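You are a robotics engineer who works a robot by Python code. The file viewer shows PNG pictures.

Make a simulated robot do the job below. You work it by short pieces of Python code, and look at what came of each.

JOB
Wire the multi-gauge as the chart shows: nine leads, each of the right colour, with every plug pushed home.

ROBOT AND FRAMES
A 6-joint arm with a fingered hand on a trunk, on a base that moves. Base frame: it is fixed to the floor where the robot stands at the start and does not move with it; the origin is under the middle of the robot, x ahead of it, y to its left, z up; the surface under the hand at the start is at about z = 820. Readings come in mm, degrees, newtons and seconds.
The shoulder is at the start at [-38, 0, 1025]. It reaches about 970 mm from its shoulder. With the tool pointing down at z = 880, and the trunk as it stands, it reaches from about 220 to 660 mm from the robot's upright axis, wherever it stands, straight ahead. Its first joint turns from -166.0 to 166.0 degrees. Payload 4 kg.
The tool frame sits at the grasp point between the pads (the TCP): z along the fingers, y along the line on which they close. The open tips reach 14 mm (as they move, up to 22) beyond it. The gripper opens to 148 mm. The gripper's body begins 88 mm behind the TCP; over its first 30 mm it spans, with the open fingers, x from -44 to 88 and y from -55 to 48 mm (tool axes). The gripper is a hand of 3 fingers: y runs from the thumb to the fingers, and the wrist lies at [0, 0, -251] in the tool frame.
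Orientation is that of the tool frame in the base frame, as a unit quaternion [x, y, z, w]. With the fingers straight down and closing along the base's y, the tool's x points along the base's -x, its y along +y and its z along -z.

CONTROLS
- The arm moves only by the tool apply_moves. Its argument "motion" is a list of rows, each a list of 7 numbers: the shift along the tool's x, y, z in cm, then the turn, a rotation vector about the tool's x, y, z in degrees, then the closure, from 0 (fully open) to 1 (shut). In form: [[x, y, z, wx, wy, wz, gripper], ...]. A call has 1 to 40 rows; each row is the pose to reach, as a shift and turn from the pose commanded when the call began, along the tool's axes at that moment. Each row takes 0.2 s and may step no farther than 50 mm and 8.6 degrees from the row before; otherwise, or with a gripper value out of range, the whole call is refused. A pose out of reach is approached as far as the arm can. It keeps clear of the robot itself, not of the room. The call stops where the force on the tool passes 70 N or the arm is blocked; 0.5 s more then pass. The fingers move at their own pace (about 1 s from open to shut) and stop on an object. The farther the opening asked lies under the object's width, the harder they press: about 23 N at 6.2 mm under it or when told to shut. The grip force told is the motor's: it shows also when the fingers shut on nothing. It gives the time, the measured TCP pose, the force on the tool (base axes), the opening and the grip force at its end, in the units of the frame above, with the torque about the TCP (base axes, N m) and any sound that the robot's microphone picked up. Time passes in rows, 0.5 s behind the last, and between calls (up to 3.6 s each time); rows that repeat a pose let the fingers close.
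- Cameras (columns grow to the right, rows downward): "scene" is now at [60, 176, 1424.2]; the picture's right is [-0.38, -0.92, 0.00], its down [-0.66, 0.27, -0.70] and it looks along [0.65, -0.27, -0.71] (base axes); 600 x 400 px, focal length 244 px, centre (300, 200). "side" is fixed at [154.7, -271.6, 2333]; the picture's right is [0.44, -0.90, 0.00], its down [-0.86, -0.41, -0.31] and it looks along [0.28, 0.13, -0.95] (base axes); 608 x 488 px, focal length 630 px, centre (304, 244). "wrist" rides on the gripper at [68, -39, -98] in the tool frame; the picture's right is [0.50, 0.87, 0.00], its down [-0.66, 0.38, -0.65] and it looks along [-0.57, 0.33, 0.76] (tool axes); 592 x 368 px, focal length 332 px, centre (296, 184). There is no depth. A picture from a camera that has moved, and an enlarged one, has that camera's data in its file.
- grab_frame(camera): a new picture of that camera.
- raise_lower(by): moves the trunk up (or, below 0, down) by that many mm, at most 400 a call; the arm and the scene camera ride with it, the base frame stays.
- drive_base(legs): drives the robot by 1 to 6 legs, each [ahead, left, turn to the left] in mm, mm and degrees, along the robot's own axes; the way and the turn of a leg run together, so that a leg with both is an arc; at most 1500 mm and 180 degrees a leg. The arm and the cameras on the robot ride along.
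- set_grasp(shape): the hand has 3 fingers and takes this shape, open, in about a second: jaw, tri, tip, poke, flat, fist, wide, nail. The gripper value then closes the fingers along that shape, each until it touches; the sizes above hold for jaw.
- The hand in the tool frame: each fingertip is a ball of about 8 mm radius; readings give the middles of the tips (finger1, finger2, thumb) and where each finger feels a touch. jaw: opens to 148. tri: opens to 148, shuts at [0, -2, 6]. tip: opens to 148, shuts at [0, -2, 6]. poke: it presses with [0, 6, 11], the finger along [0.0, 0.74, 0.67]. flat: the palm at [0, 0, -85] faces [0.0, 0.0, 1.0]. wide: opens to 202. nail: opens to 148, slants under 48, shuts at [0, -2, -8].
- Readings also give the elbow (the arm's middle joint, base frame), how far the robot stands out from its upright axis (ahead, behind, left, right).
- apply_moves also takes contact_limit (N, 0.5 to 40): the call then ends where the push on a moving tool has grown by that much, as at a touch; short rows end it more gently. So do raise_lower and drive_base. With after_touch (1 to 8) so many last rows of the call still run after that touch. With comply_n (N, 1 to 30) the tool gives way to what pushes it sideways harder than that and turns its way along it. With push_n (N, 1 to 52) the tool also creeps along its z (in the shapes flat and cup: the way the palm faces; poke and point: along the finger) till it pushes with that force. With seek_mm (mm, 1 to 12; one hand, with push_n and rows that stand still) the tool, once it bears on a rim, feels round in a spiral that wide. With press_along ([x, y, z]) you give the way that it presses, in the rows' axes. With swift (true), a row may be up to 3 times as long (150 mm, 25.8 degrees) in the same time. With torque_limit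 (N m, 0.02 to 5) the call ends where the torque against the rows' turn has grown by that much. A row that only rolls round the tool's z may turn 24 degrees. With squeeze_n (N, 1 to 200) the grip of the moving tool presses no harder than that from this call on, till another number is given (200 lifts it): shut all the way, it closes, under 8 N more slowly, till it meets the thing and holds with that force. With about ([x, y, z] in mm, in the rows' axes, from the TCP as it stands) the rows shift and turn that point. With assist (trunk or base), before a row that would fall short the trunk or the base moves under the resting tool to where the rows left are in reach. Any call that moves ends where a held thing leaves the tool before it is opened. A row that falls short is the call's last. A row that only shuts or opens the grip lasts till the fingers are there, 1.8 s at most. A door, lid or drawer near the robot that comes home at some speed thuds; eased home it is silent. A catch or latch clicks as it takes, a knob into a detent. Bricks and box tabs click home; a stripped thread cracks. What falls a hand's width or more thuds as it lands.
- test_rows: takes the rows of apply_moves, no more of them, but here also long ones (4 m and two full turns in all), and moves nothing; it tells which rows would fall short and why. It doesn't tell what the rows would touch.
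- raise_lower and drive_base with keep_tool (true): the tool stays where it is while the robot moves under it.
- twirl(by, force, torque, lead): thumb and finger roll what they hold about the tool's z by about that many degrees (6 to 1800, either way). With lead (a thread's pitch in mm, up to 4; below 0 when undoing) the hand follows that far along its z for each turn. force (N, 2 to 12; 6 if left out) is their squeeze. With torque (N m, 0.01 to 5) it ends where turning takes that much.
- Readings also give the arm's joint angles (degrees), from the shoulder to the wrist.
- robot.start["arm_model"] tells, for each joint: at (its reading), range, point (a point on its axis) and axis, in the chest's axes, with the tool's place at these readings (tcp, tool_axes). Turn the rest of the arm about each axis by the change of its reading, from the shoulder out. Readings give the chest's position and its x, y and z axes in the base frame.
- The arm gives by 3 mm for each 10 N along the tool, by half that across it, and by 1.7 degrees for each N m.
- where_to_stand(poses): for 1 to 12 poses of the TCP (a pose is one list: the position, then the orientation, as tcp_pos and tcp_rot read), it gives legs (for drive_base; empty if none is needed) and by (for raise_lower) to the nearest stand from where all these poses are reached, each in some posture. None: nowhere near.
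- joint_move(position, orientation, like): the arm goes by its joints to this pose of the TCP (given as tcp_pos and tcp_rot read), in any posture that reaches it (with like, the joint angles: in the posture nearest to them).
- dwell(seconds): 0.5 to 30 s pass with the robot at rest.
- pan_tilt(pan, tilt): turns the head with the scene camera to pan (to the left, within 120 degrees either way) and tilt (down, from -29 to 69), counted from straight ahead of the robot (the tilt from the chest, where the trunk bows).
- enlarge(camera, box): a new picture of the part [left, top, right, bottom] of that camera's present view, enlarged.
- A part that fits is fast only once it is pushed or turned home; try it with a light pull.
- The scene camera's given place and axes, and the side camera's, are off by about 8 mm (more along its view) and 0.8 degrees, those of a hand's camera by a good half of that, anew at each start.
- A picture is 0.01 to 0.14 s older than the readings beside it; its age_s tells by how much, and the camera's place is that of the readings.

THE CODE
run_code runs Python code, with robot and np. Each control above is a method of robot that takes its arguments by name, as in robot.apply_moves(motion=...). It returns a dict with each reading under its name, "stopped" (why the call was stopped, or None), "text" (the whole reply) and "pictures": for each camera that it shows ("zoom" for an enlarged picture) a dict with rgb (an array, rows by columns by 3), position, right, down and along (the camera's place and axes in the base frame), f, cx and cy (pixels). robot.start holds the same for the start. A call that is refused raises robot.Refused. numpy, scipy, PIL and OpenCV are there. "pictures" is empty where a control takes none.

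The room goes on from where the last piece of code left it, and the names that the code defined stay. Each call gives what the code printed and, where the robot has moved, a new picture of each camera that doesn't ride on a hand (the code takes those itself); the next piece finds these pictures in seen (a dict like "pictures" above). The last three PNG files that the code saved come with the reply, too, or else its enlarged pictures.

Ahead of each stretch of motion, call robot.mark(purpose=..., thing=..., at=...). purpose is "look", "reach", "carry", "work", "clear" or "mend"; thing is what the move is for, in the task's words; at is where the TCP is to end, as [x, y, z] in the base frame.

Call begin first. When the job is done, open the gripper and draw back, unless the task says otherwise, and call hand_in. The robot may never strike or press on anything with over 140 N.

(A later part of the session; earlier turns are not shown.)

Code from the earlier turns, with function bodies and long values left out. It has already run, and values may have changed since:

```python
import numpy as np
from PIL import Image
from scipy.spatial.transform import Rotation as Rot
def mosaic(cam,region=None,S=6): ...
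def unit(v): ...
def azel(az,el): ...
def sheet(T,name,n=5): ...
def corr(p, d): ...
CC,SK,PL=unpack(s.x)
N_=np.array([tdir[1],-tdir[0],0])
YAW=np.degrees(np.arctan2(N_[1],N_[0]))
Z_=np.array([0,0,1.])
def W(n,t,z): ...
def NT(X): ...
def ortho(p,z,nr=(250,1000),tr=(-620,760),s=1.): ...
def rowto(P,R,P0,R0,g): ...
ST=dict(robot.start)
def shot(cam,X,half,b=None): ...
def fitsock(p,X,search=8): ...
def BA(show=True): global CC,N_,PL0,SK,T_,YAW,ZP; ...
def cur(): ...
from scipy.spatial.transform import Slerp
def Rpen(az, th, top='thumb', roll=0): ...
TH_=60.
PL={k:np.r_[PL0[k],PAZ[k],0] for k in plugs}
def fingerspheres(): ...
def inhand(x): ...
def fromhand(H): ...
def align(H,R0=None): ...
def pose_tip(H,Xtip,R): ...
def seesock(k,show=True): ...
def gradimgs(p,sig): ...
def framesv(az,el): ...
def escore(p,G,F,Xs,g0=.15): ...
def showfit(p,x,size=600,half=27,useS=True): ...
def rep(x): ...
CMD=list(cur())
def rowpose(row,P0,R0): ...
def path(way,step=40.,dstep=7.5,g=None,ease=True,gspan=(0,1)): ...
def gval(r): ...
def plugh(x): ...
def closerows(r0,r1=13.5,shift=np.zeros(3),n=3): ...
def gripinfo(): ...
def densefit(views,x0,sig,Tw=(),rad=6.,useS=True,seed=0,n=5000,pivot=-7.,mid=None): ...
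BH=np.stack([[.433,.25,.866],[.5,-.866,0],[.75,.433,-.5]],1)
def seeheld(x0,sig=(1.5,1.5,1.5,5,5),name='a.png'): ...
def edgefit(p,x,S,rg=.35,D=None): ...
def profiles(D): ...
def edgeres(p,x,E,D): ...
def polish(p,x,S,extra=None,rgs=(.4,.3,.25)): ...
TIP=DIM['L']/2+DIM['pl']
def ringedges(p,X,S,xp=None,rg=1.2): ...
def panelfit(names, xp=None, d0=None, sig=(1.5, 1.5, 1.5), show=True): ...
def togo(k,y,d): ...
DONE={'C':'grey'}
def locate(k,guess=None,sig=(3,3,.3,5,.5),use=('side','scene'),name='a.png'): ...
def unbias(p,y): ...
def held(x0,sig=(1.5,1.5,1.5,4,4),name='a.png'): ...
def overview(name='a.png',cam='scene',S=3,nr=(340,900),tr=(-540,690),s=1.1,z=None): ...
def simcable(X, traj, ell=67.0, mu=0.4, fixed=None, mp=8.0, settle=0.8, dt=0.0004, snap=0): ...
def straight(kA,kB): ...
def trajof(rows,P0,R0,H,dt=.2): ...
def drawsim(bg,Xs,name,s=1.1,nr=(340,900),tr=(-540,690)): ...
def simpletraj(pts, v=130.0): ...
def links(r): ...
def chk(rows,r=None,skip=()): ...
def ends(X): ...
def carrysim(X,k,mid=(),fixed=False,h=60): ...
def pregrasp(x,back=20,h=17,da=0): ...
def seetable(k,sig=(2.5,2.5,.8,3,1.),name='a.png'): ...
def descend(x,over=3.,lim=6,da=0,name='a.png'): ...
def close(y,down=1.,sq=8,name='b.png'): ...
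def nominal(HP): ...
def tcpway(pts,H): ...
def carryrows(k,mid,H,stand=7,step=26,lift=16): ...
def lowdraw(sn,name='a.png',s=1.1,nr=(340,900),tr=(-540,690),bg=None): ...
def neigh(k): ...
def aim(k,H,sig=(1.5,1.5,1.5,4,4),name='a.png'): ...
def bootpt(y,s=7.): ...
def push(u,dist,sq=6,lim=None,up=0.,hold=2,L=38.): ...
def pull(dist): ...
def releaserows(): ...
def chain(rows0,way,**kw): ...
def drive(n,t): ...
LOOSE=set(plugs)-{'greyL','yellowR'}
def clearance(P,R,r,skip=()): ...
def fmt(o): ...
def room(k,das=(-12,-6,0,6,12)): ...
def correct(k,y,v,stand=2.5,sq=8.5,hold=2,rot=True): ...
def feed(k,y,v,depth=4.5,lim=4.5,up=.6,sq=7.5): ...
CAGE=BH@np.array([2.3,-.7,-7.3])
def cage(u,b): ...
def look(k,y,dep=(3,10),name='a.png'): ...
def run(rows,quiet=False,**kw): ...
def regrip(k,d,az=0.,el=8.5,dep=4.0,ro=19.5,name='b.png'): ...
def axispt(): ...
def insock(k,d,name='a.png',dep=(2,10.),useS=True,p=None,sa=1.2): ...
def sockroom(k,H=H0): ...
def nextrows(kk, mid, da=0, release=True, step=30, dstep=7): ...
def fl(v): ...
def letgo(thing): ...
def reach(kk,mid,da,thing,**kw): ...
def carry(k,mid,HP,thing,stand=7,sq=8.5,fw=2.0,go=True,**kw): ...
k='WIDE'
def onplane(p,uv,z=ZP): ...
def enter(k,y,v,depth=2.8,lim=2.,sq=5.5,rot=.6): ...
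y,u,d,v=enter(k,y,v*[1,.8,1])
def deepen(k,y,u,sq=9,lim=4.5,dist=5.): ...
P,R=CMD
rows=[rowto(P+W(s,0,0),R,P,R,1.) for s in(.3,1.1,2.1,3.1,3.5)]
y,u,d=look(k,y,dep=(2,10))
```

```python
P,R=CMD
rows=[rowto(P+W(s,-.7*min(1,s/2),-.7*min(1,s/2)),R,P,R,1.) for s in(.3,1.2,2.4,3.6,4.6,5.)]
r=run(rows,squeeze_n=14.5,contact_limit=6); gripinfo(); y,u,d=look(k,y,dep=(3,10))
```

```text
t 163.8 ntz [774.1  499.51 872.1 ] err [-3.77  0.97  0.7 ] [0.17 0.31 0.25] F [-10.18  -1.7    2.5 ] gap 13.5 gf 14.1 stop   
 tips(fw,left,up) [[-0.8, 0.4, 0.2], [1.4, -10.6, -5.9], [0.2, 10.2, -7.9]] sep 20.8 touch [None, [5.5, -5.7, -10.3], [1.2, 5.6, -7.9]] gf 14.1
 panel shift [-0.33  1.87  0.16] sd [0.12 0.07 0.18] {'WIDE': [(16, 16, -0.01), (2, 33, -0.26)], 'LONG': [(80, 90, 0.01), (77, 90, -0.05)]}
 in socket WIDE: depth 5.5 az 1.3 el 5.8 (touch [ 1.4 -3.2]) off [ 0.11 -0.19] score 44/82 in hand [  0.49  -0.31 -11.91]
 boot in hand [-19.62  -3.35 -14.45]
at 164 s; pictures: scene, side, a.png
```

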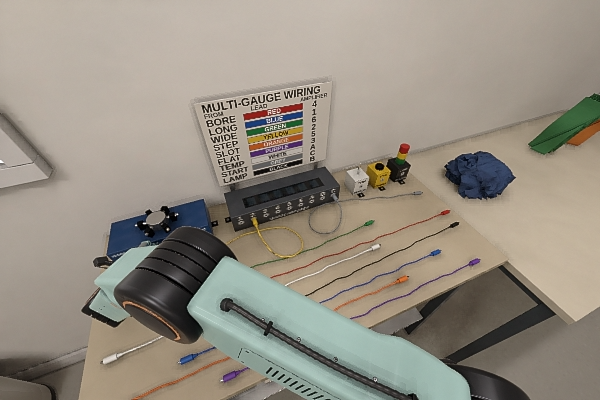

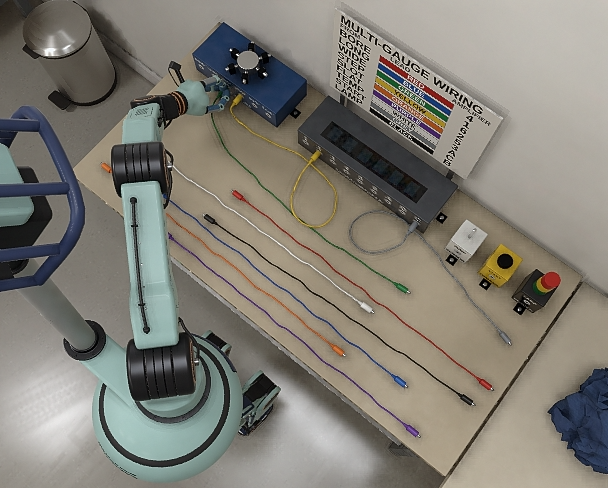

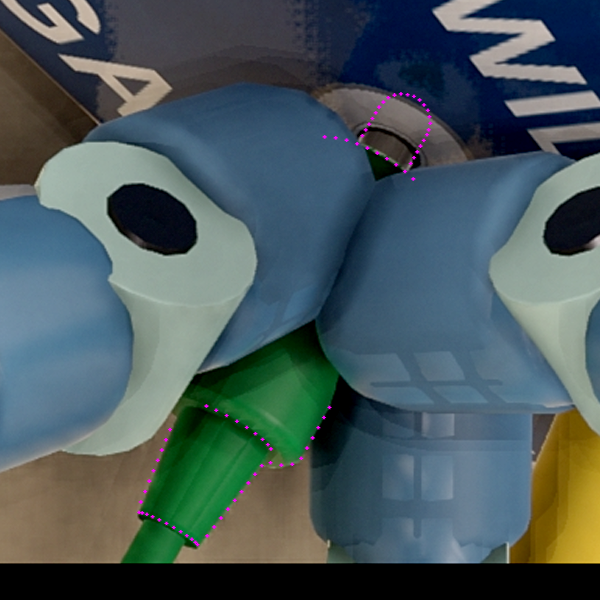

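```python
P,R=CMD; Rc=Rpen(YAW,TH_,'f1'); d0=np.array([-.7,1.8,.2]); a=azel(YAW+3,6.); B=SK[k]+W(*d0)+a*(5.0-43.4)
P1=P-N_*4.0; Pt=B-Rc@CAGE-W(0,.8,.5); D=NT(Pt-P1); print(D); sl=Slerp([0,1],Rot.from_matrix([R,Rc]))
rows=[rowto(P1+W(*s),sl(f).as_matrix(),P,R,gval(rr)) for s,f,rr in(((0,0,.5),0,12),((-1.5,0,4),0,13.8),((-5.5,0,6.5),0,16.5),((-12,D[1]*.2,4),.2,19.5),((D[0]*.92,D[1]*.6,D[2]*.45),.7,19.5),(D,1,17.5))]; chk(rows)
r=run(rows); d=panelfit(neigh(k),np.r_[B+a*20.5,YAW+3,6.]); y,u=insock(k,d,'b.png',dep=(2,8))
b=cur()[1].T@(bootpt(y)-cur()[0])@BH; print(' boot in hand',b)
```

```text
[-23.14  -1.25  -6.46]
6 rows; clearance {'jig': (-2.9, 0, 0), 'plugSTEP': (8.0, 27, 0), 'table': (23.2, 21, 5)} | every row is in reach
t 165.5 ntz [750.11 497.24 864.4 ] err [-0.62 -0.05 -0.54] [ 0.08 -0.05  0.  ] F [-0.24  0.15  1.1 ] gap 20.2 gf 0.1 stop   
 panel shift [-0.29  0.38 -0.02] sd [0.19 0.07 0.16] {'WIDE': [(9, 9, -0.02), (26, 58, -0.14)], 'LONG': [(61, 63, -0.02), (44, 51, -0.05)]}
 in socket WIDE: depth 5.7 az 1.2 el 4.9 (touch [0. 2.]) off [-0.08 -0.31] score 76/136 in hand [24.33  0.28 -4.27]
 boot in hand [ 3.91 -0.14 -5.99]
at 166 s; pictures: scene, side, b.png
```

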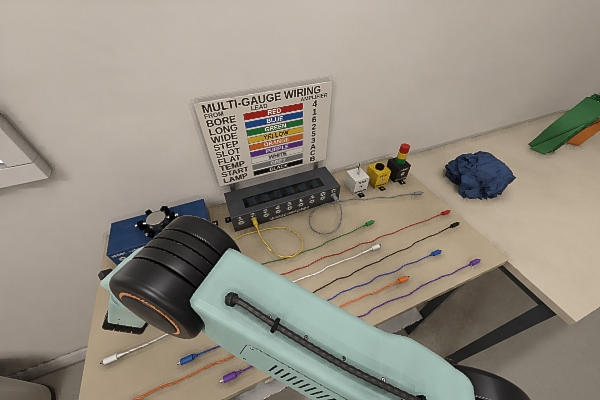

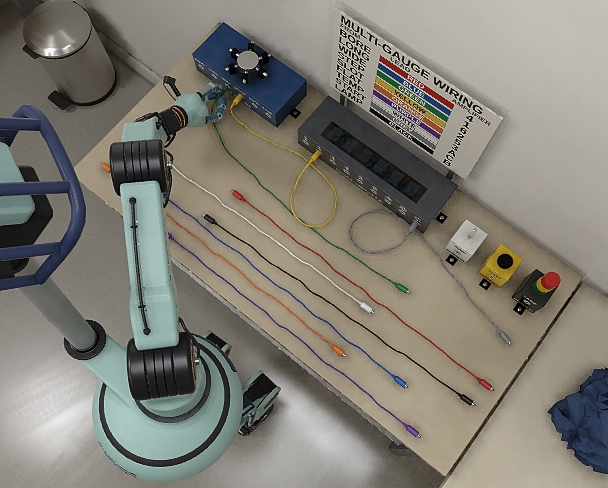

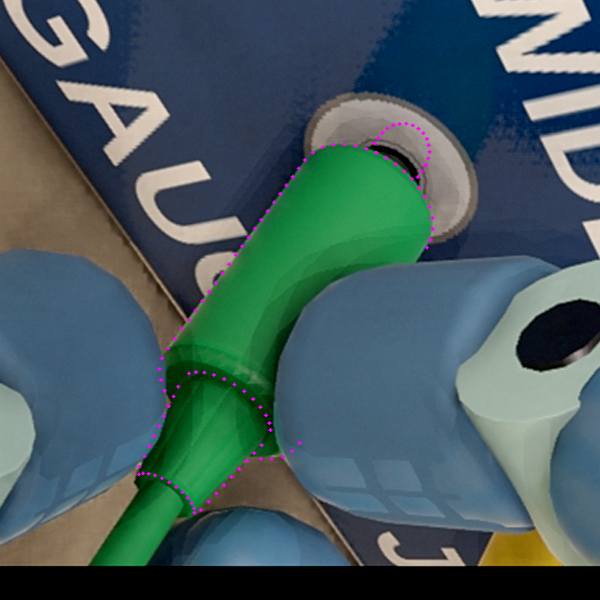

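```python
cage(u,b); y,u,d=look(k,y,dep=(3,8))
```

```text
t 167.8 ntz [752.58 497.18 867.2 ] err [-1.26 -1.44 -1.22] [0.06 0.24 0.1 ] F [-3.42 -1.19 -0.9 ] gap 3.8 gf 5.1 stop   
 tips(fw,left,up) [[9.4, 0.1, 4.7], [2.5, -9.2, -7.8], [2.5, 9.2, -7.6]] sep 18.4 touch [[10.2, 0.2, -1.3], [4.6, -4.2, -8.0], [4.3, 4.2, -7.8]] gf 5.1
 panel shift [-0.8   2.87  0.23] sd [0.15 0.06 0.13] {'WIDE': [(12, 14, 0.01), (28, 58, -0.14)], 'LONG': [(86, 90, 0.01), (59, 61, -0.02)]}
 in socket WIDE: depth 5.8 az 3.0 el 5.5 (touch [5.4 4.9]) off [-0.17 -0.12] score 47/83 in hand [21.56  2.17 -6.7 ]
 boot in hand [ 1.19  1.14 -8.76]
at 168 s; pictures: scene, side, a.png
```

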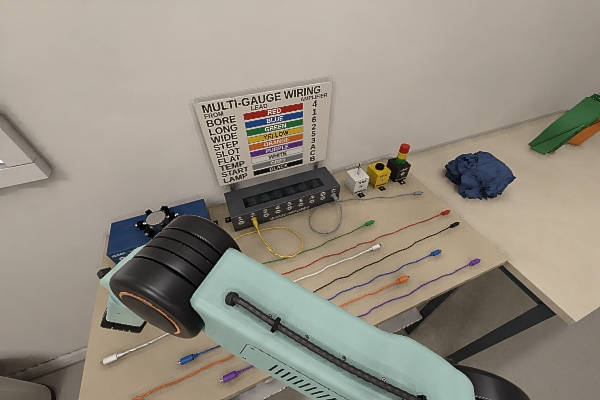

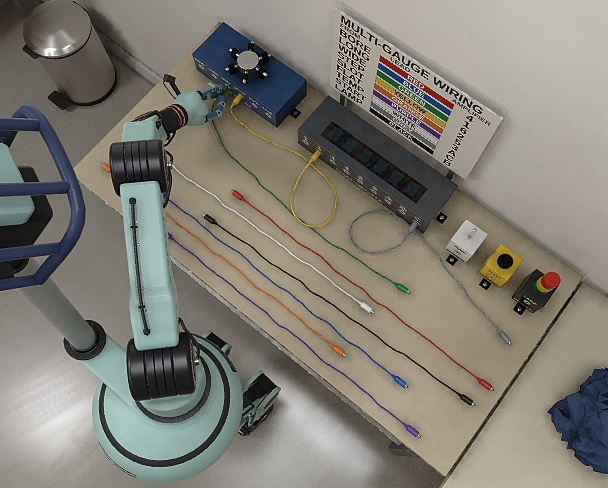

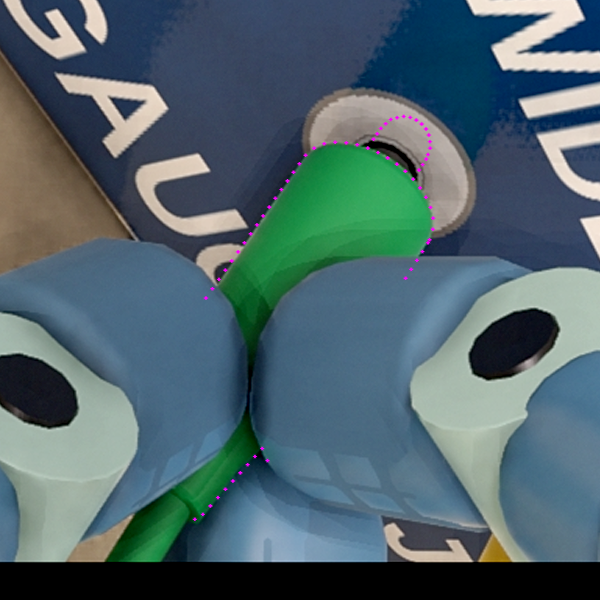

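```python
def push(u,dist=None,sq=6,lim=20,up=1.,hold=1,L=38.,bias=-1.6):
    P,R=CMD; F=-NT(ST['wrist_force'])[0]; dist=(9.5-u[0])+(12.5-F)*.72 if dist is None else dist
    dt=np.clip(np.radians(u[1])*L,-2.5,2.5); dz=np.clip(np.radians(u[2]-1)*L,-1.5,2.7)
    n=max(2,int(np.ceil(dist/1.8))); rows=[rowto(P+W(dist*f,dt*min(1,f*n/2)+bias*min(1,f*1.5),dz*min(1,f*n/2)+up*f),R,P,R,1.) for f in np.linspace(0,1,n+1)[1:]]
    ST.pop('mean force',None); r=run(rows+[rows[-1]]*hold,squeeze_n=sq,contact_limit=lim); gripinfo(); print(' dist',round(dist,1),'heard',r.get('heard')); return r
r=push(u); y,u,d=look(k,y,dep=(5,10))
```

```text
t 169.3 ntz [758.03 499.35 871.5 ] err [-6.    0.33 -0.62] [0.03 0.52 0.19] F [-13.87   1.46  -1.4 ] gap 3.6 gf 4.7 stop   snap
 tips(fw,left,up) [[6.5, 0.2, 3.2], [1.7, -9.5, -8.0], [2.5, 9.2, -7.6]] sep 18.7 touch [[7.4, 0.8, -2.7], [5.2, -4.7, -9.1], [6.6, 4.2, -8.1]] gf 4.7
 dist 10.2 heard snap
 panel shift [-0.57  3.05 -0.37] sd [0.17 0.06 0.17] {'WIDE': [(0, 0, None), (23, 53, -0.14)], 'LONG': [(82, 90, 0.01), (81, 90, -0.05)]}
 in socket WIDE: depth 9.7 az 0.4 el -0.5 (touch [ 3.1 -2.6]) off [-0.22  0.03] score 44/72 in hand [20.17  0.89 -9.58]
 boot in hand [-0.33  0.8  -9.59]
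at 169 s; pictures: scene, side, a.png
```

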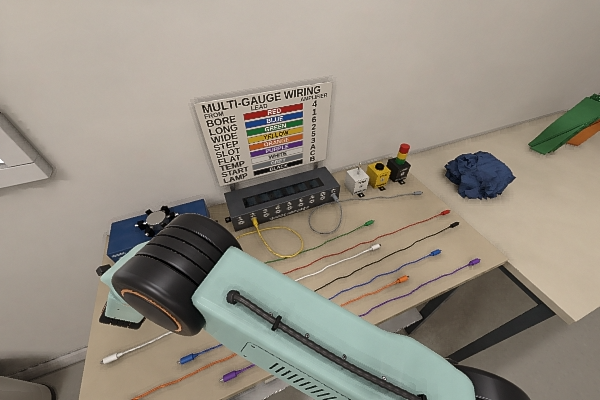

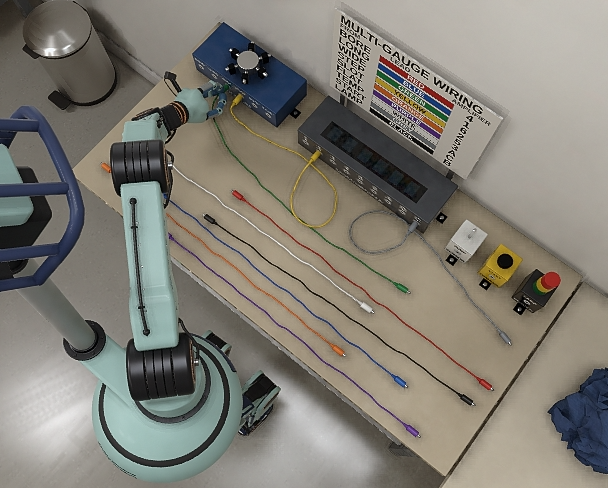

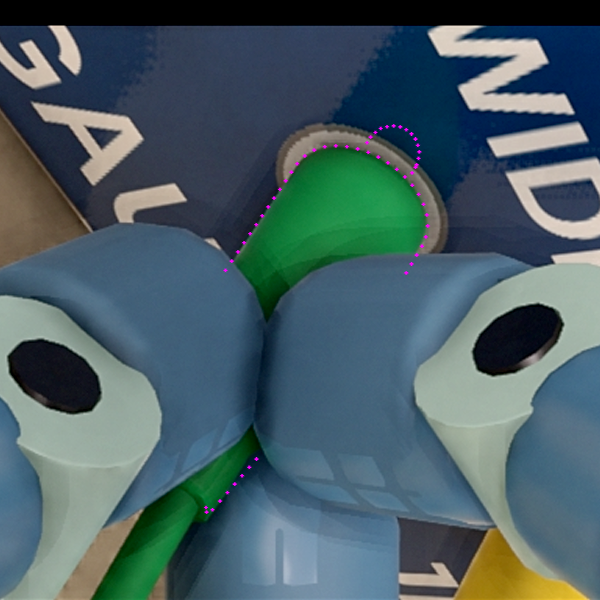

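```python
def check(k,y,col):
    F=-NT(ST['wrist_force'])[0]; r=pull(F*.56+3); y,u,d=look(k,y,dep=(5,10))
    if u[0]>8.9: DONE[k]=col
    print(DONE); return y,u,d
y,u,d=check(k,y,'green')
BG=ortho(corr(mosaic('side',S=2),CC['side']),ZP-4,nr=(340,900),tr=(-540,690),s=1.1)
X=straight('redL','redR'); Xr=carrysim(X,'BORE',[(590,330,40,88),(625,460,70,70),(690,570,75,35)]); lowdraw([Xr],'b.png'); print(Xr[-3:],Xr[:8])
kk='redL'; locate(kk,use=('side',),name=None); room(kk,(-8,0)); sockroom('BORE')
```

```text
t 170.7 ntz [754.49 498.23 870.5 ] err [ 1.23 -0.78 -0.42] [ 0.03 -0.04  0.1 ] F [ 0.22 -0.05 -0.3 ] gap 2.4 gf 3.4 stop   
 pull mean F [1.34 0.64 0.1 ]
 panel shift [-0.43  1.44  1.13] sd [0.2  0.06 0.19] {'WIDE': [(0, 0, None), (12, 32, -0.17)], 'LONG': [(85, 90, 0.01), (63, 74, -0.03)]}
 in socket WIDE: depth 9.2 az 3.3 el 0.6 (touch [2.8 0.6]) off [-0.14  0.06] score 45/73 in hand [23.21 -0.19 -7.51]
 boot in hand [ 2.75 -1.35 -7.7 ]
{'C': 'grey', '2': 'yellow', 'STEP': 'yellow', 'WIDE': 'green'}
[[ 586.04  -72.86    7.  ]
 [ 585.44  -91.24    7.32]
 [ 584.83 -109.61    7.6 ]] [[791.86 591.27  40.  ]
 [773.48 591.27  40.  ]
 [755.09 591.27  40.  ]
 [735.56 585.64  36.98]
 [718.66 576.03  32.29]
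 [704.01 563.53  26.86]
 [691.41 549.04  21.36]
 [680.51 533.1   16.21]]
side redL c [579.12 284.27 828.7 ] az 89.2 el 0.2 tip [579.45 307.17 828.77] 0.68
-8 {'table': (-1.8, 21)} {'table': (-3.1, 27)}
0 {'table': (-1.8, 21)} {'table': (-3.1, 27)}
-10 feed {'jig': (4.7, 0), 'table': (30.2, 27)} open {'jig': (2.6, 0), 'table': (28.9, 21)}
0 feed {'jig': (4.7, 0), 'table': (30.2, 27)} open {'jig': (2.6, 0), 'table': (28.9, 21)}
10 feed {'jig': (4.8, 0), 'table': (30.2, 27)} open {'jig': (2.8, 0), 'table': (28.9, 21)}
cage {'table': (21.7, 21)} home {'jig': (13.5, 0), 'table': (28.6, 27)}
at 171 s; pictures: scene, side, a.png, b.png
```

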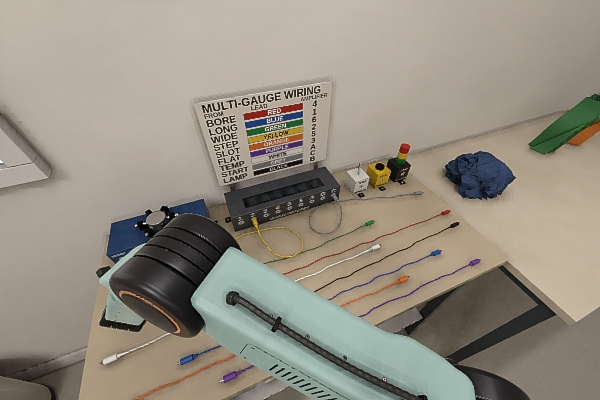

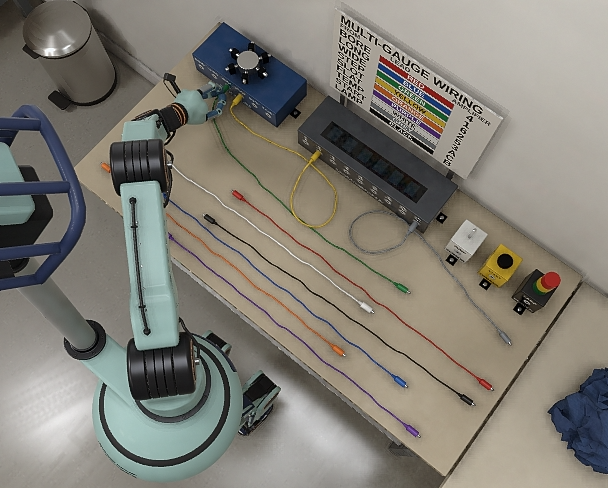

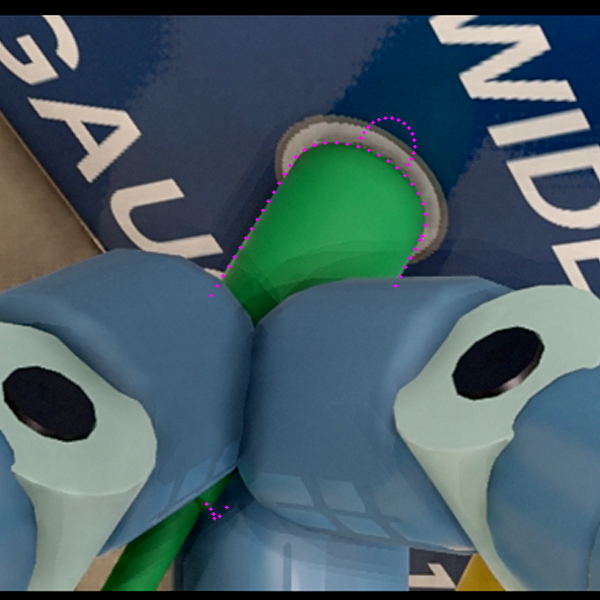

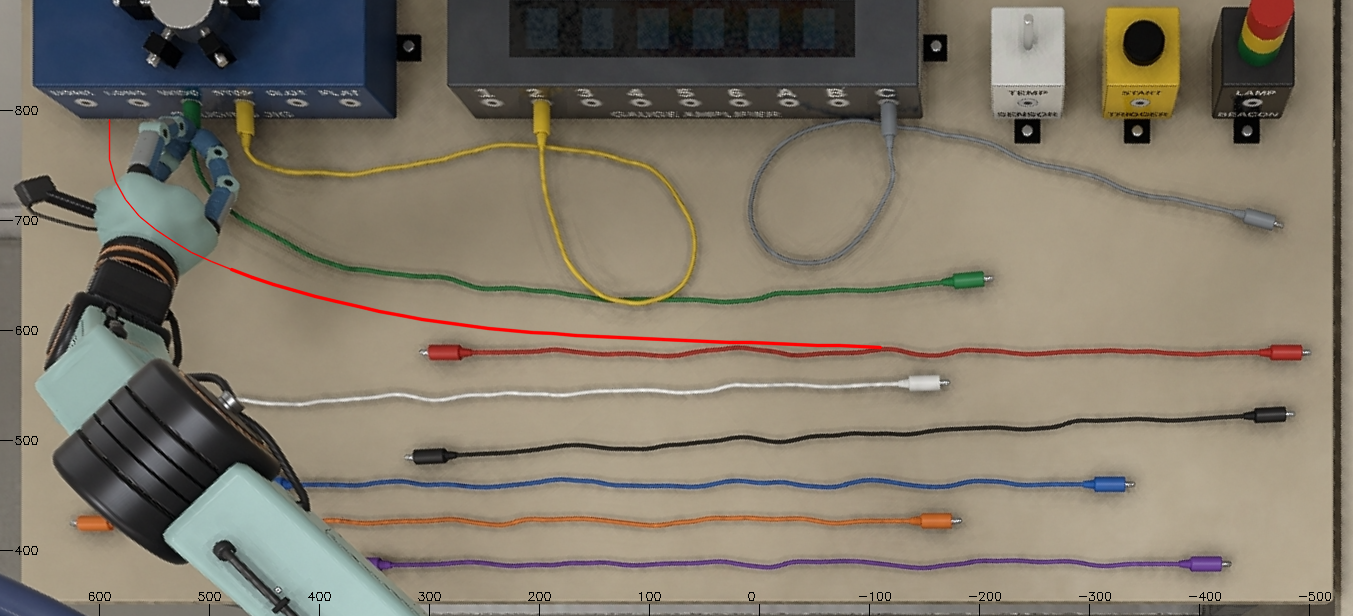

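```python
letgo('green lead, plug in WIDE'); y,u,d=look('WIDE',y,dep=(5,10),name='b.png'); y2,u2=insock('STEP',d,'c.png',dep=(5,10))
da=0
if u[0]>8.9:
    r=reach(kk,[(700,440,95,28),(625,310,90,72)],da,'red lead, left plug',step=36); y=seetable(kk)
```

```text
t 171.9 ntz [745.96 498.76 896.6 ] err [ 0.7  -0.26 -0.32] [ 0.12 -0.    0.15] F [-1.06  0.17 -0.9 ] gap 26.7 gf 0.0 stop   
 panel shift [-1.86  2.12  0.75] sd [0.24 0.07 0.27] {'WIDE': [(0, 0, None), (15, 27, -0.08)], 'LONG': [(85, 90, 0.01), (70, 90, -0.05)]}
 in socket WIDE: depth 9.6 az 3.2 el 3.4 (touch [0. 2.]) off [-0.13 -0.06] score 68/93 in hand [ 30.74  -0.08 -34.76]
 boot in hand [ 10.3   -1.18 -35.97]
 in socket STEP: depth 9.0 az 3.1 el 3.1 (touch [0. 2.]) off [-0.04 -0.04] score 64/81 in hand [ 30.02 -46.85 -34.58]
16 rows; clearance {'table': (14.7, 21, 15)} | every row is in reach
t 175.4 ntz [579.93 259.78 855.9 ] err [ 1.3   0.93 -2.16] [ 0.14 -0.01  0.45] F [-0.5  0.4  0. ] gap 26.7 gf 0.1 stop   
 table redL c [579.99 284.88 826.68] az 90.9 el 1.6 tip [579.64 307.77 827.33] moved [ 0.86  0.6  -2.02] 1.7 sc 96.6 res 0.041 238
at 175 s; pictures: scene, side, b.png, c.png, a.png
```

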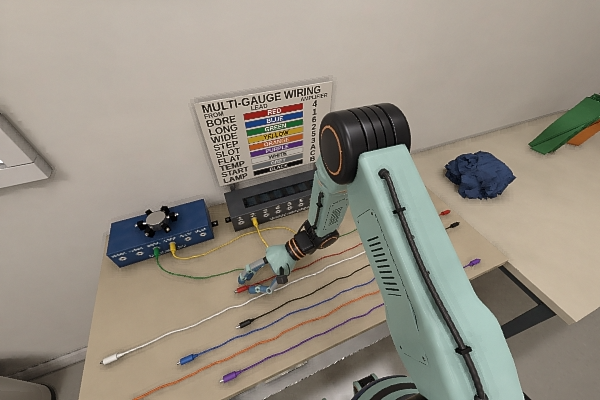

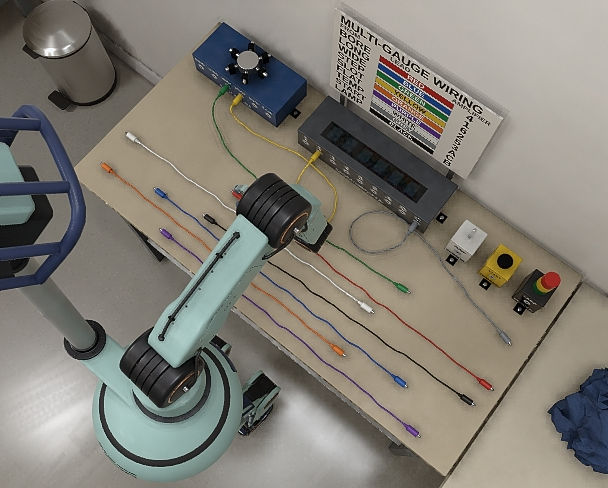

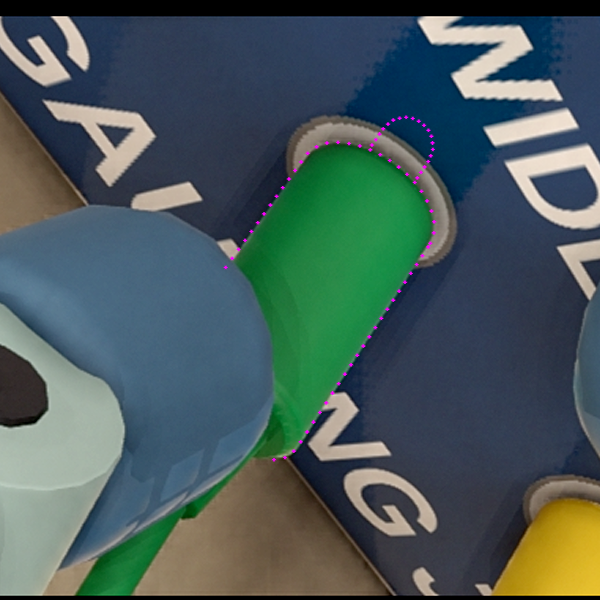

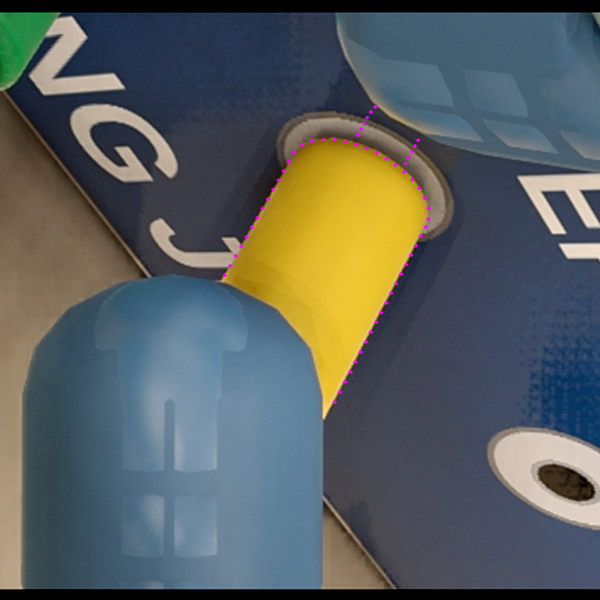

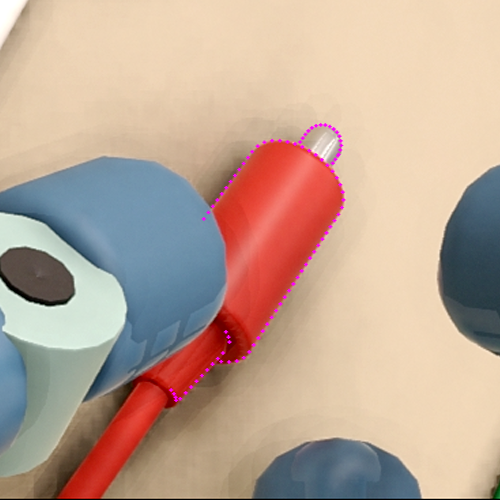

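```python
y=descend(y,da=da); y=close(y); HP=inhand(y); LOOSE.discard(kk)
```

```text
t 177.2 ntz [579.21 279.62 839.6 ] err [0.56 1.1  0.25] [ 0.35 -0.09  0.24] F [-1.8   1.13  5.2 ] gap 26.8 gf 0.1 stop   
 tips(fw,left,up) [[15.4, 0.3, 15.5], [0.2, -18.0, -11.4], [-0.4, 17.2, -11.0]] sep 35.3 touch [None, [-17.4, -33.7, -19.6], [5.2, 17.3, -20.3]] gf 0.1
 at table c [578.37 283.88 828.53] az 90.7 el 1.1 tip [578.11 306.77 828.96] sc 109.5 0.042 277 in hand [  4.21   0.77 -11.1 ] [-0.44  0.73]
 above axis [-0.3  0.1] shift 1.2 -0.9
t 178.3 ntz [577.8  275.91 835.4 ] err [ 0.31 -0.01 -0.06] [0.16 0.04 0.4 ] F [-1.4  0.3  4.5] gap 19.0 gf 8.1 stop   
 tips(fw,left,up) [[4.1, 0.6, 5.6], [1.8, -12.9, -5.6], [-0.1, 11.5, -7.4]] sep 24.4 touch [None, [1.7, -8.1, -7.2], [2.9, 6.8, -11.4]] gf 8.1
 plug c [578.58 282.29 828.67] az 92.7 el 0.9 tip [577.5  305.16 829.02] sc 74.4 res 0.037 194 in hand [ 6.34 -0.93 -6.75] [1.45 0.72]
at 178 s; pictures: scene, side, a.png, b.png
```

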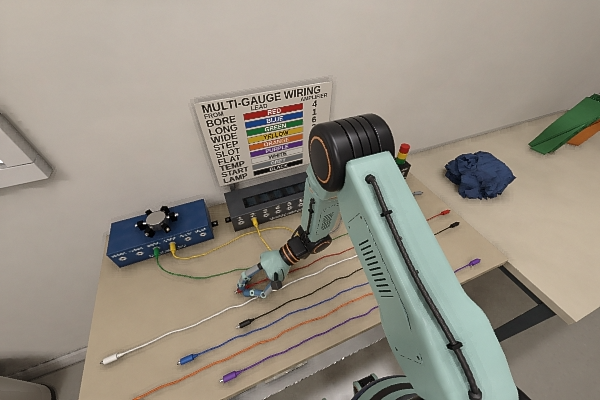

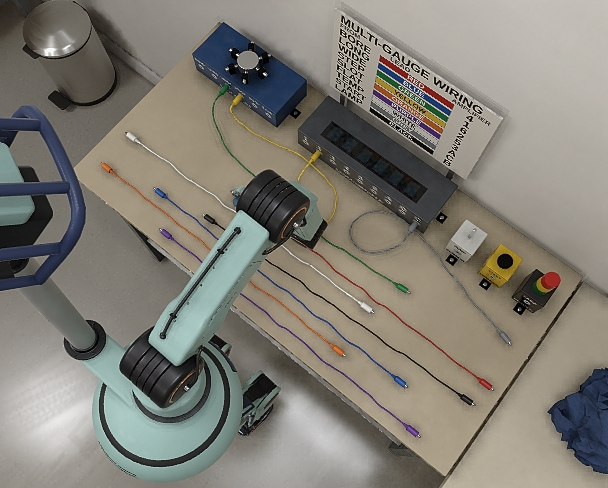

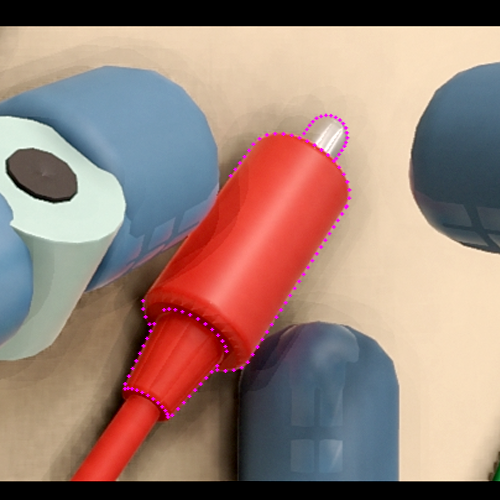

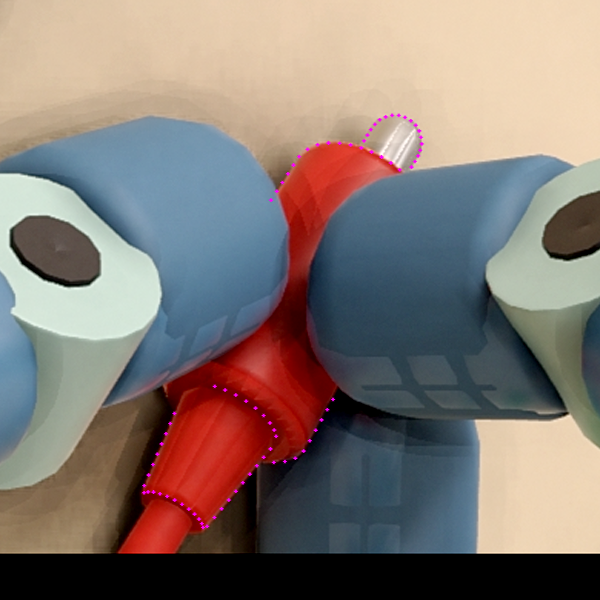

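```python
def carryrows(k,mid,H,stand=7,step=26,lift=16,bias=(-.7,2.,.8)):
    P,R=CMD; Rf=align(H); Pf,_=pose_tip(H,SK[k]-N_*stand+W(*bias),Rf)
    way=[(P+Z_*lift,R)]+tcpway(mid,H)+[(Pf+W(-10,0,9),Rf),(Pf,Rf)]
    return path(way,step=step,dstep=6)
def carry(k,mid,HP,thing,stand=7,sq=8,fw=2.0,go=True,**kw):
    h=HP[0]@BH; H=(BH@np.array([h[0]+fw,h[1]-.8,-10.]),unit(HP[1]*.8+BH[:,0]*.2+BH[:,2]*.03))
    rows=carryrows(k,mid,H,stand,**kw); chk(rows)
    if not go or 'every row is in reach' not in robot.test_rows(motion=rows)['text']: print('not run'); return rows,H,None
    robot.mark(purpose='carry',thing=thing,at=fl(rowpose(rows[-1],*CMD)[0]))
    r=run(rows,squeeze_n=sq); gripinfo(); return aim(k,H,sig=(2,1.5,1.5,4,4))
k='BORE'; y,d,v=carry(k,[(588,335,42,87),(622,460,68,70),(688,568,74,34),(742,591,59,4)],HP,'red lead, left plug to BORE',step=30)
```

```text
22 rows; clearance {'table': (5.0, 27, 0)} | every row is in reach
t 183.1 ntz [754.84 595.02 871.8 ] err [ 1.47 -0.15 -1.28] [ 0.09 -0.13  0.16] F [0.37 0.19 0.5 ] gap 14.4 gf 3.2 stop   
 tips(fw,left,up) [[6.3, 0.3, 5.6], [1.8, -12.5, -7.0], [1.4, 11.5, -8.0]] sep 24.0 touch [None, [1.2, -6.4, -10.0], [1.8, 5.6, -10.6]] gf 3.2
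 plug c [763.12 593.09 860.76] az 2.8 el 2.6 tip [785.97 594.21 861.81] sc 68.5 res 0.062 196 in hand [  8.72  -1.8  -10.71] [3.79 4.76]
 panel shift [ 0.49  0.51 -0.71] sd [0.36 0.27 0.38] {'BORE': [(82, 90, 0.04), (74, 80, -0.02)], 'LONG': [(0, 0, None), (0, 0, None)]}
 to go [ 6.38 -2.42 -0.56]
at 183 s; pictures: scene, side, a.png
```

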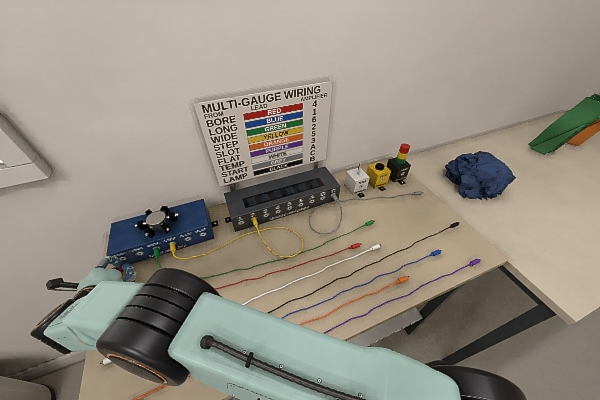

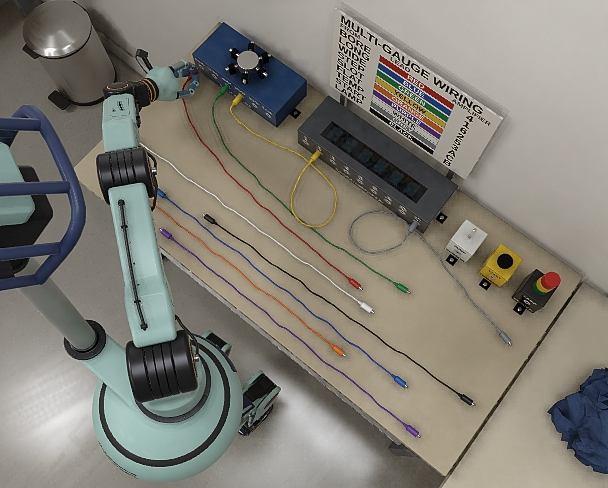

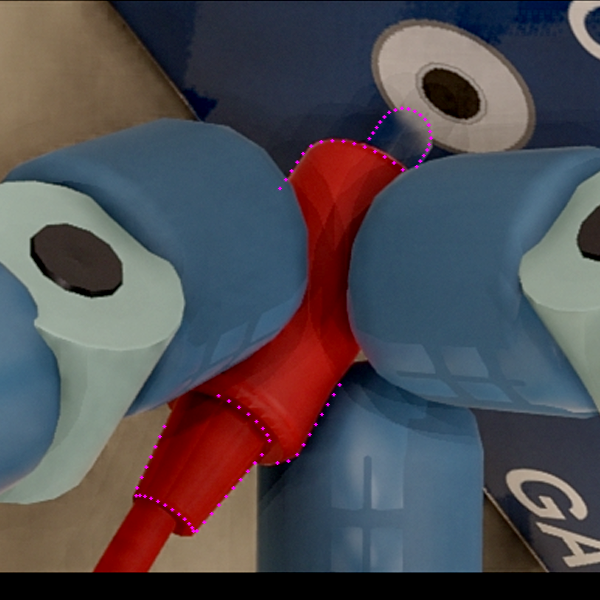

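```python
P,R=cur(); T=[]
pw=shot('wrist',y[:3]+azel(*y[3:])*2,26); S=fingerspheres(); los=unit(y[:3]-pw['position']); print('los in hand',R.T@los@BH, np.linalg.norm(y[:3]-pw['position']))
for dl in(-2,0,2,4,6):
    x0=y.copy(); x0[:3]=pw['position']+(y[:3]-pw['position'])/1.011+los*dl
    xs,sc,q=densefit([pw],x0,(.5,.5,.5,4,4)); yy,m,n,sdv=polish(pw,xs,S,extra=lambda v:(v-xs)/[.7,.7,.7,3,3]); yu=unbias(pw,yy); H=inhand(yu)
    print(dl,round(sc,1),m,n,H[0]@BH,np.degrees(H[1]@BH)[1:]); 
    if dl in(0,4): T.append(showfit(pw,yy,650))
T=[np.clip((t/255.)**.6*255,0,255).astype(np.uint8) for t in T]; sheet(T,'a.png',2)
p=shot('side',y[:3],40); Image.fromarray(p['rgb']).save('b.png')
```

```text
los in hand [ 0.52 -0.49 -0.7 ] 140.94625837882595
-2 70.1 0.066 199 [ 8.14 -1.22 -9.92] [3.15 4.02]
0 70.1 0.06 195 [  8.72  -1.77 -10.67] [3.72 4.68]
2 64.3 0.048 180 [  9.23  -2.1  -11.08] [5.04 6.67]
4 56.3 0.11 172 [ 10.11  -2.77 -11.98] [ 8.71 11.73]
6 50.1 0.091 166 [ 10.63  -3.13 -12.66] [ 9.16 12.85]
at 183 s; pictures: a.png, b.png
```

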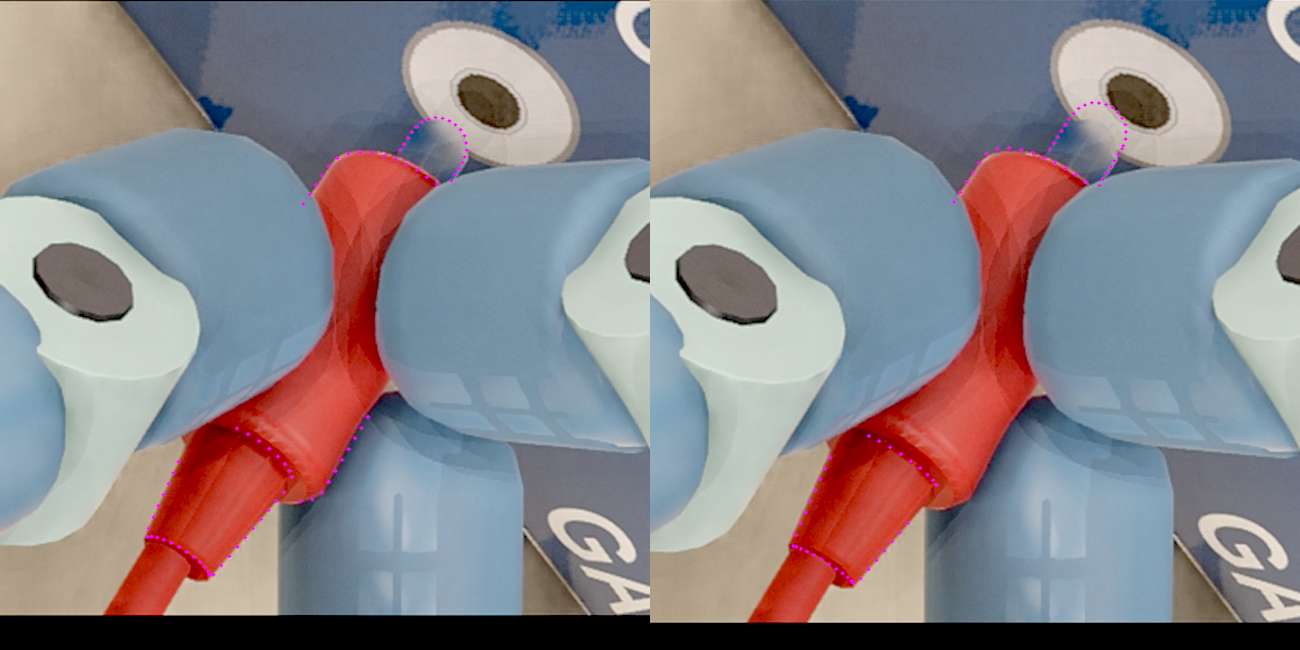

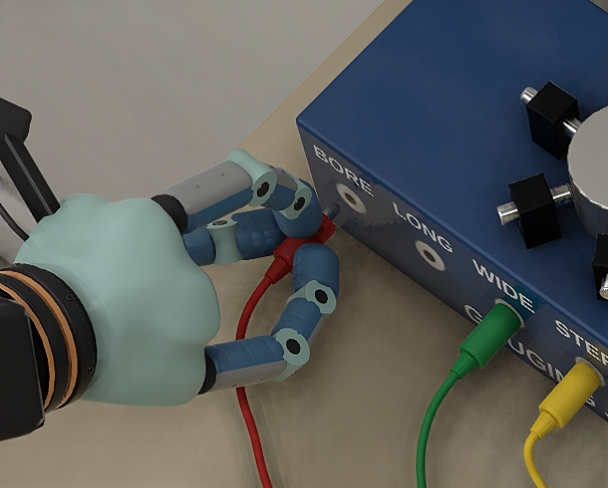

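```python
def sidecheck(k,y,d,v,name='b.png',cam='side'):
    p=shot(cam,SK[k]-N_*15,30); Xs,sc=fitsock(p,SK[k],5)[:2]; x0=y.copy(); x0[:3]+=Xs-SK[k]-W(*d)
    x,s2,q=densefit([p],x0,(1.5,1.5,1.5,2,2),useS=False,pivot=TIP); n=sum(b for a,b in q[0])
    v2=NT(Xs-x[:3]-azel(*x[3:])*TIP); l2=NT(unit(Xs-p['position'])); l1=NT(unit(SK[k]-(cur()[0]+cur()[1]@np.array([68,-39,-98.]))))
    Wm=lambda l,s,sl:(np.eye(3)-np.outer(l,l))/s**2+np.outer(l,l)/sl**2
    A1=Wm(l1,.25,1.5); A2=Wm(l2,.5,20); vv=np.linalg.solve(A1+A2,A1@v+A2@v2)
    if name: Image.fromarray(showfit(p,x,500,32,False)).save(name)
    print(' side: sock',round(float(sc),2),'plug',s2,n,'v',v2,'joint',vv.round(2),'misfit',(v2-vv-l2*((v2-vv)@l2)).round(2)); return vv
vv=sidecheck(k,y,d,v)
```

```text
 side: sock 0.92 plug 104.8 225 v [ 5.81 -2.13 -0.76] joint [ 6.   -2.21 -0.3 ] misfit [-0.3  -0.08 -0.16]
at 183 s; pictures: b.png
```

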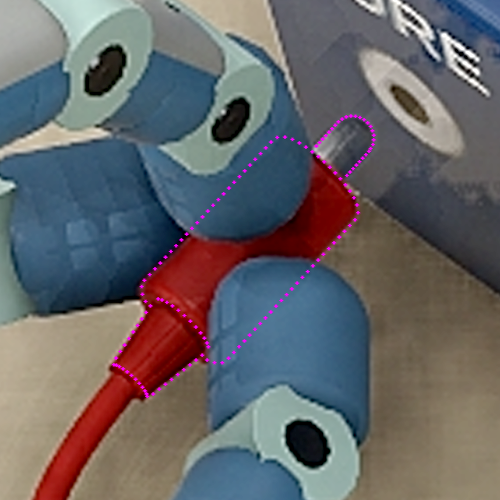

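```python
def work(k,thing): robot.mark(purpose='work',thing=thing,at=fl(SK[k]-N_*32-Rpen(YAW,TH_,'f1')@CAGE))
work(k,'red lead, push plug into BORE'); y,u,d,v=enter(k,y,vv,depth=2.5)
```

```text
t 184.7 ntz [761.49 594.17 872.  ] err [-0.37  1.22 -0.78] [-0.   -0.03  0.24] F [-1.91  1.21  0.8 ] gap 13.5 gf 2.9 stop   
 tips(fw,left,up) [[6.9, 0.8, 5.9], [0.9, -11.3, -7.5], [1.4, 11.5, -8.0]] sep 22.8 touch [None, [1.1, -6.4, -10.4], [2.7, 5.5, -11.5]] gf 2.9
 plug c [769.49 593.23 859.73] az 0.9 el 4.3 tip [792.32 593.58 861.47] sc 64.4 res 0.064 171 in hand [  8.49  -0.82 -11.94] [1.8  6.59]
 panel shift [-0.44  2.17 -0.48] sd [0.14 0.13 0.17] {'BORE': [(33, 56, 0.1), (51, 53, -0.05)], 'LONG': [(0, 0, None), (16, 19, 0.07)]}
 to go [-0.9  -0.13  0.01]
 in socket BORE: depth 0.8 az 0.4 el 3.9 (touch [-0.6  1. ]) off [0.03 0.  ] score 46/74 in hand [  8.37  -0.72 -11.71]
at 185 s; pictures: scene, side, b.png, a.png
```

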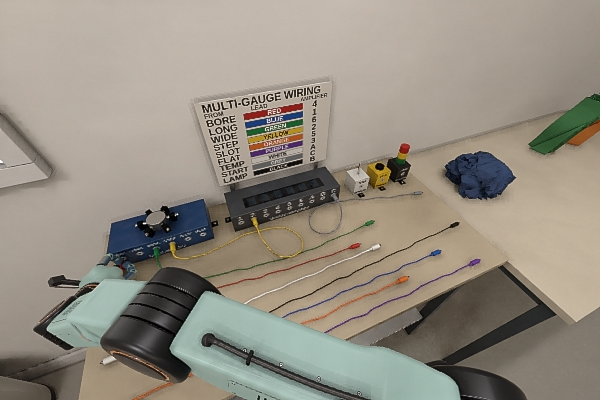

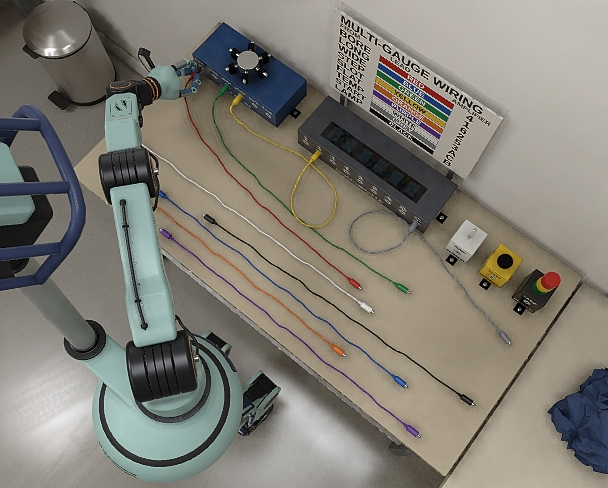

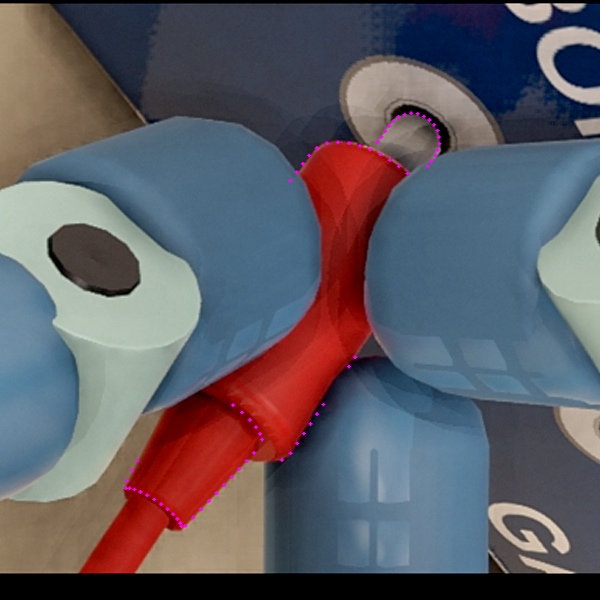

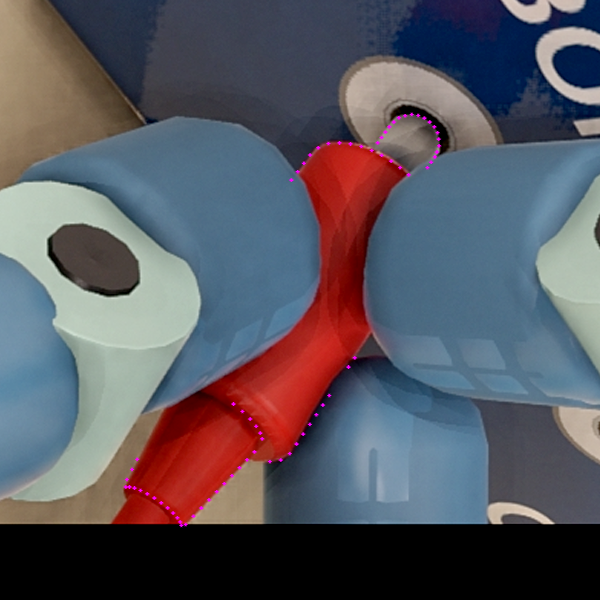

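```python
P,R=CMD; H=inhand(y); Rt=Rpen(YAW+3,TH_,'f1'); Pt=P+W(-6,0,0); Pt[2]=839.6
robot.mark(purpose='mend',thing='red lead, left plug (slipping in the fingers): fresh grip',at=fl(Pt))
rows=[rowto(P+W(-4,0,-1),R,P,R,1.),rowto(P+W(-6,0,-13),R,P,R,1.),rowto(Pt+Z_*7,Rt,P,R,1.),rowto(Pt+Z_*1.5,Rt,P,R,1.),rowto(Pt,Rt,P,R,1.),rowto(Pt+Z_*.0,Rt,P,R,gval(20))]; chk(rows)
r=run(rows,squeeze_n=3); gripinfo()
x=fromhand(H); x[2]=ZP-1; x[4]=0; PL['redL']=x; y=seetable('redL',sig=(3,3,1,7,1)); H=inhand(y); print(H[0]@BH,np.degrees(H[1]@BH))
```

```text
6 rows; clearance {'jig': (11.5, 0, 5), 'table': (-3.2, 21, 5)} | every row is in reach
t 187.0 ntz [755.67 591.82 837.5 ] err [-0.2  -1.13 -2.1 ] [-0.    0.14 -0.26] F [ 0.14 -0.17  1.9 ] gap 24.8 gf 0.2 stop   
 tips(fw,left,up) [[11.0, 0.7, 11.9], [0.7, -16.7, -9.0], [-0.5, 16.0, -10.9]] sep 32.7 touch [None, None, [5.1, 13.6, -19.4]] gf 0.2
 table redL c [765.45 594.95 828.12] az 18.6 el 1.0 tip [787.15 602.27 828.51] moved [1.29 3.54 0.45] 14.1 sc 110.8 res 0.079 296
[ 9.95  2.65 -9.36] [55.09 15.7   1.12]
at 187 s; pictures: scene, side, a.png
```

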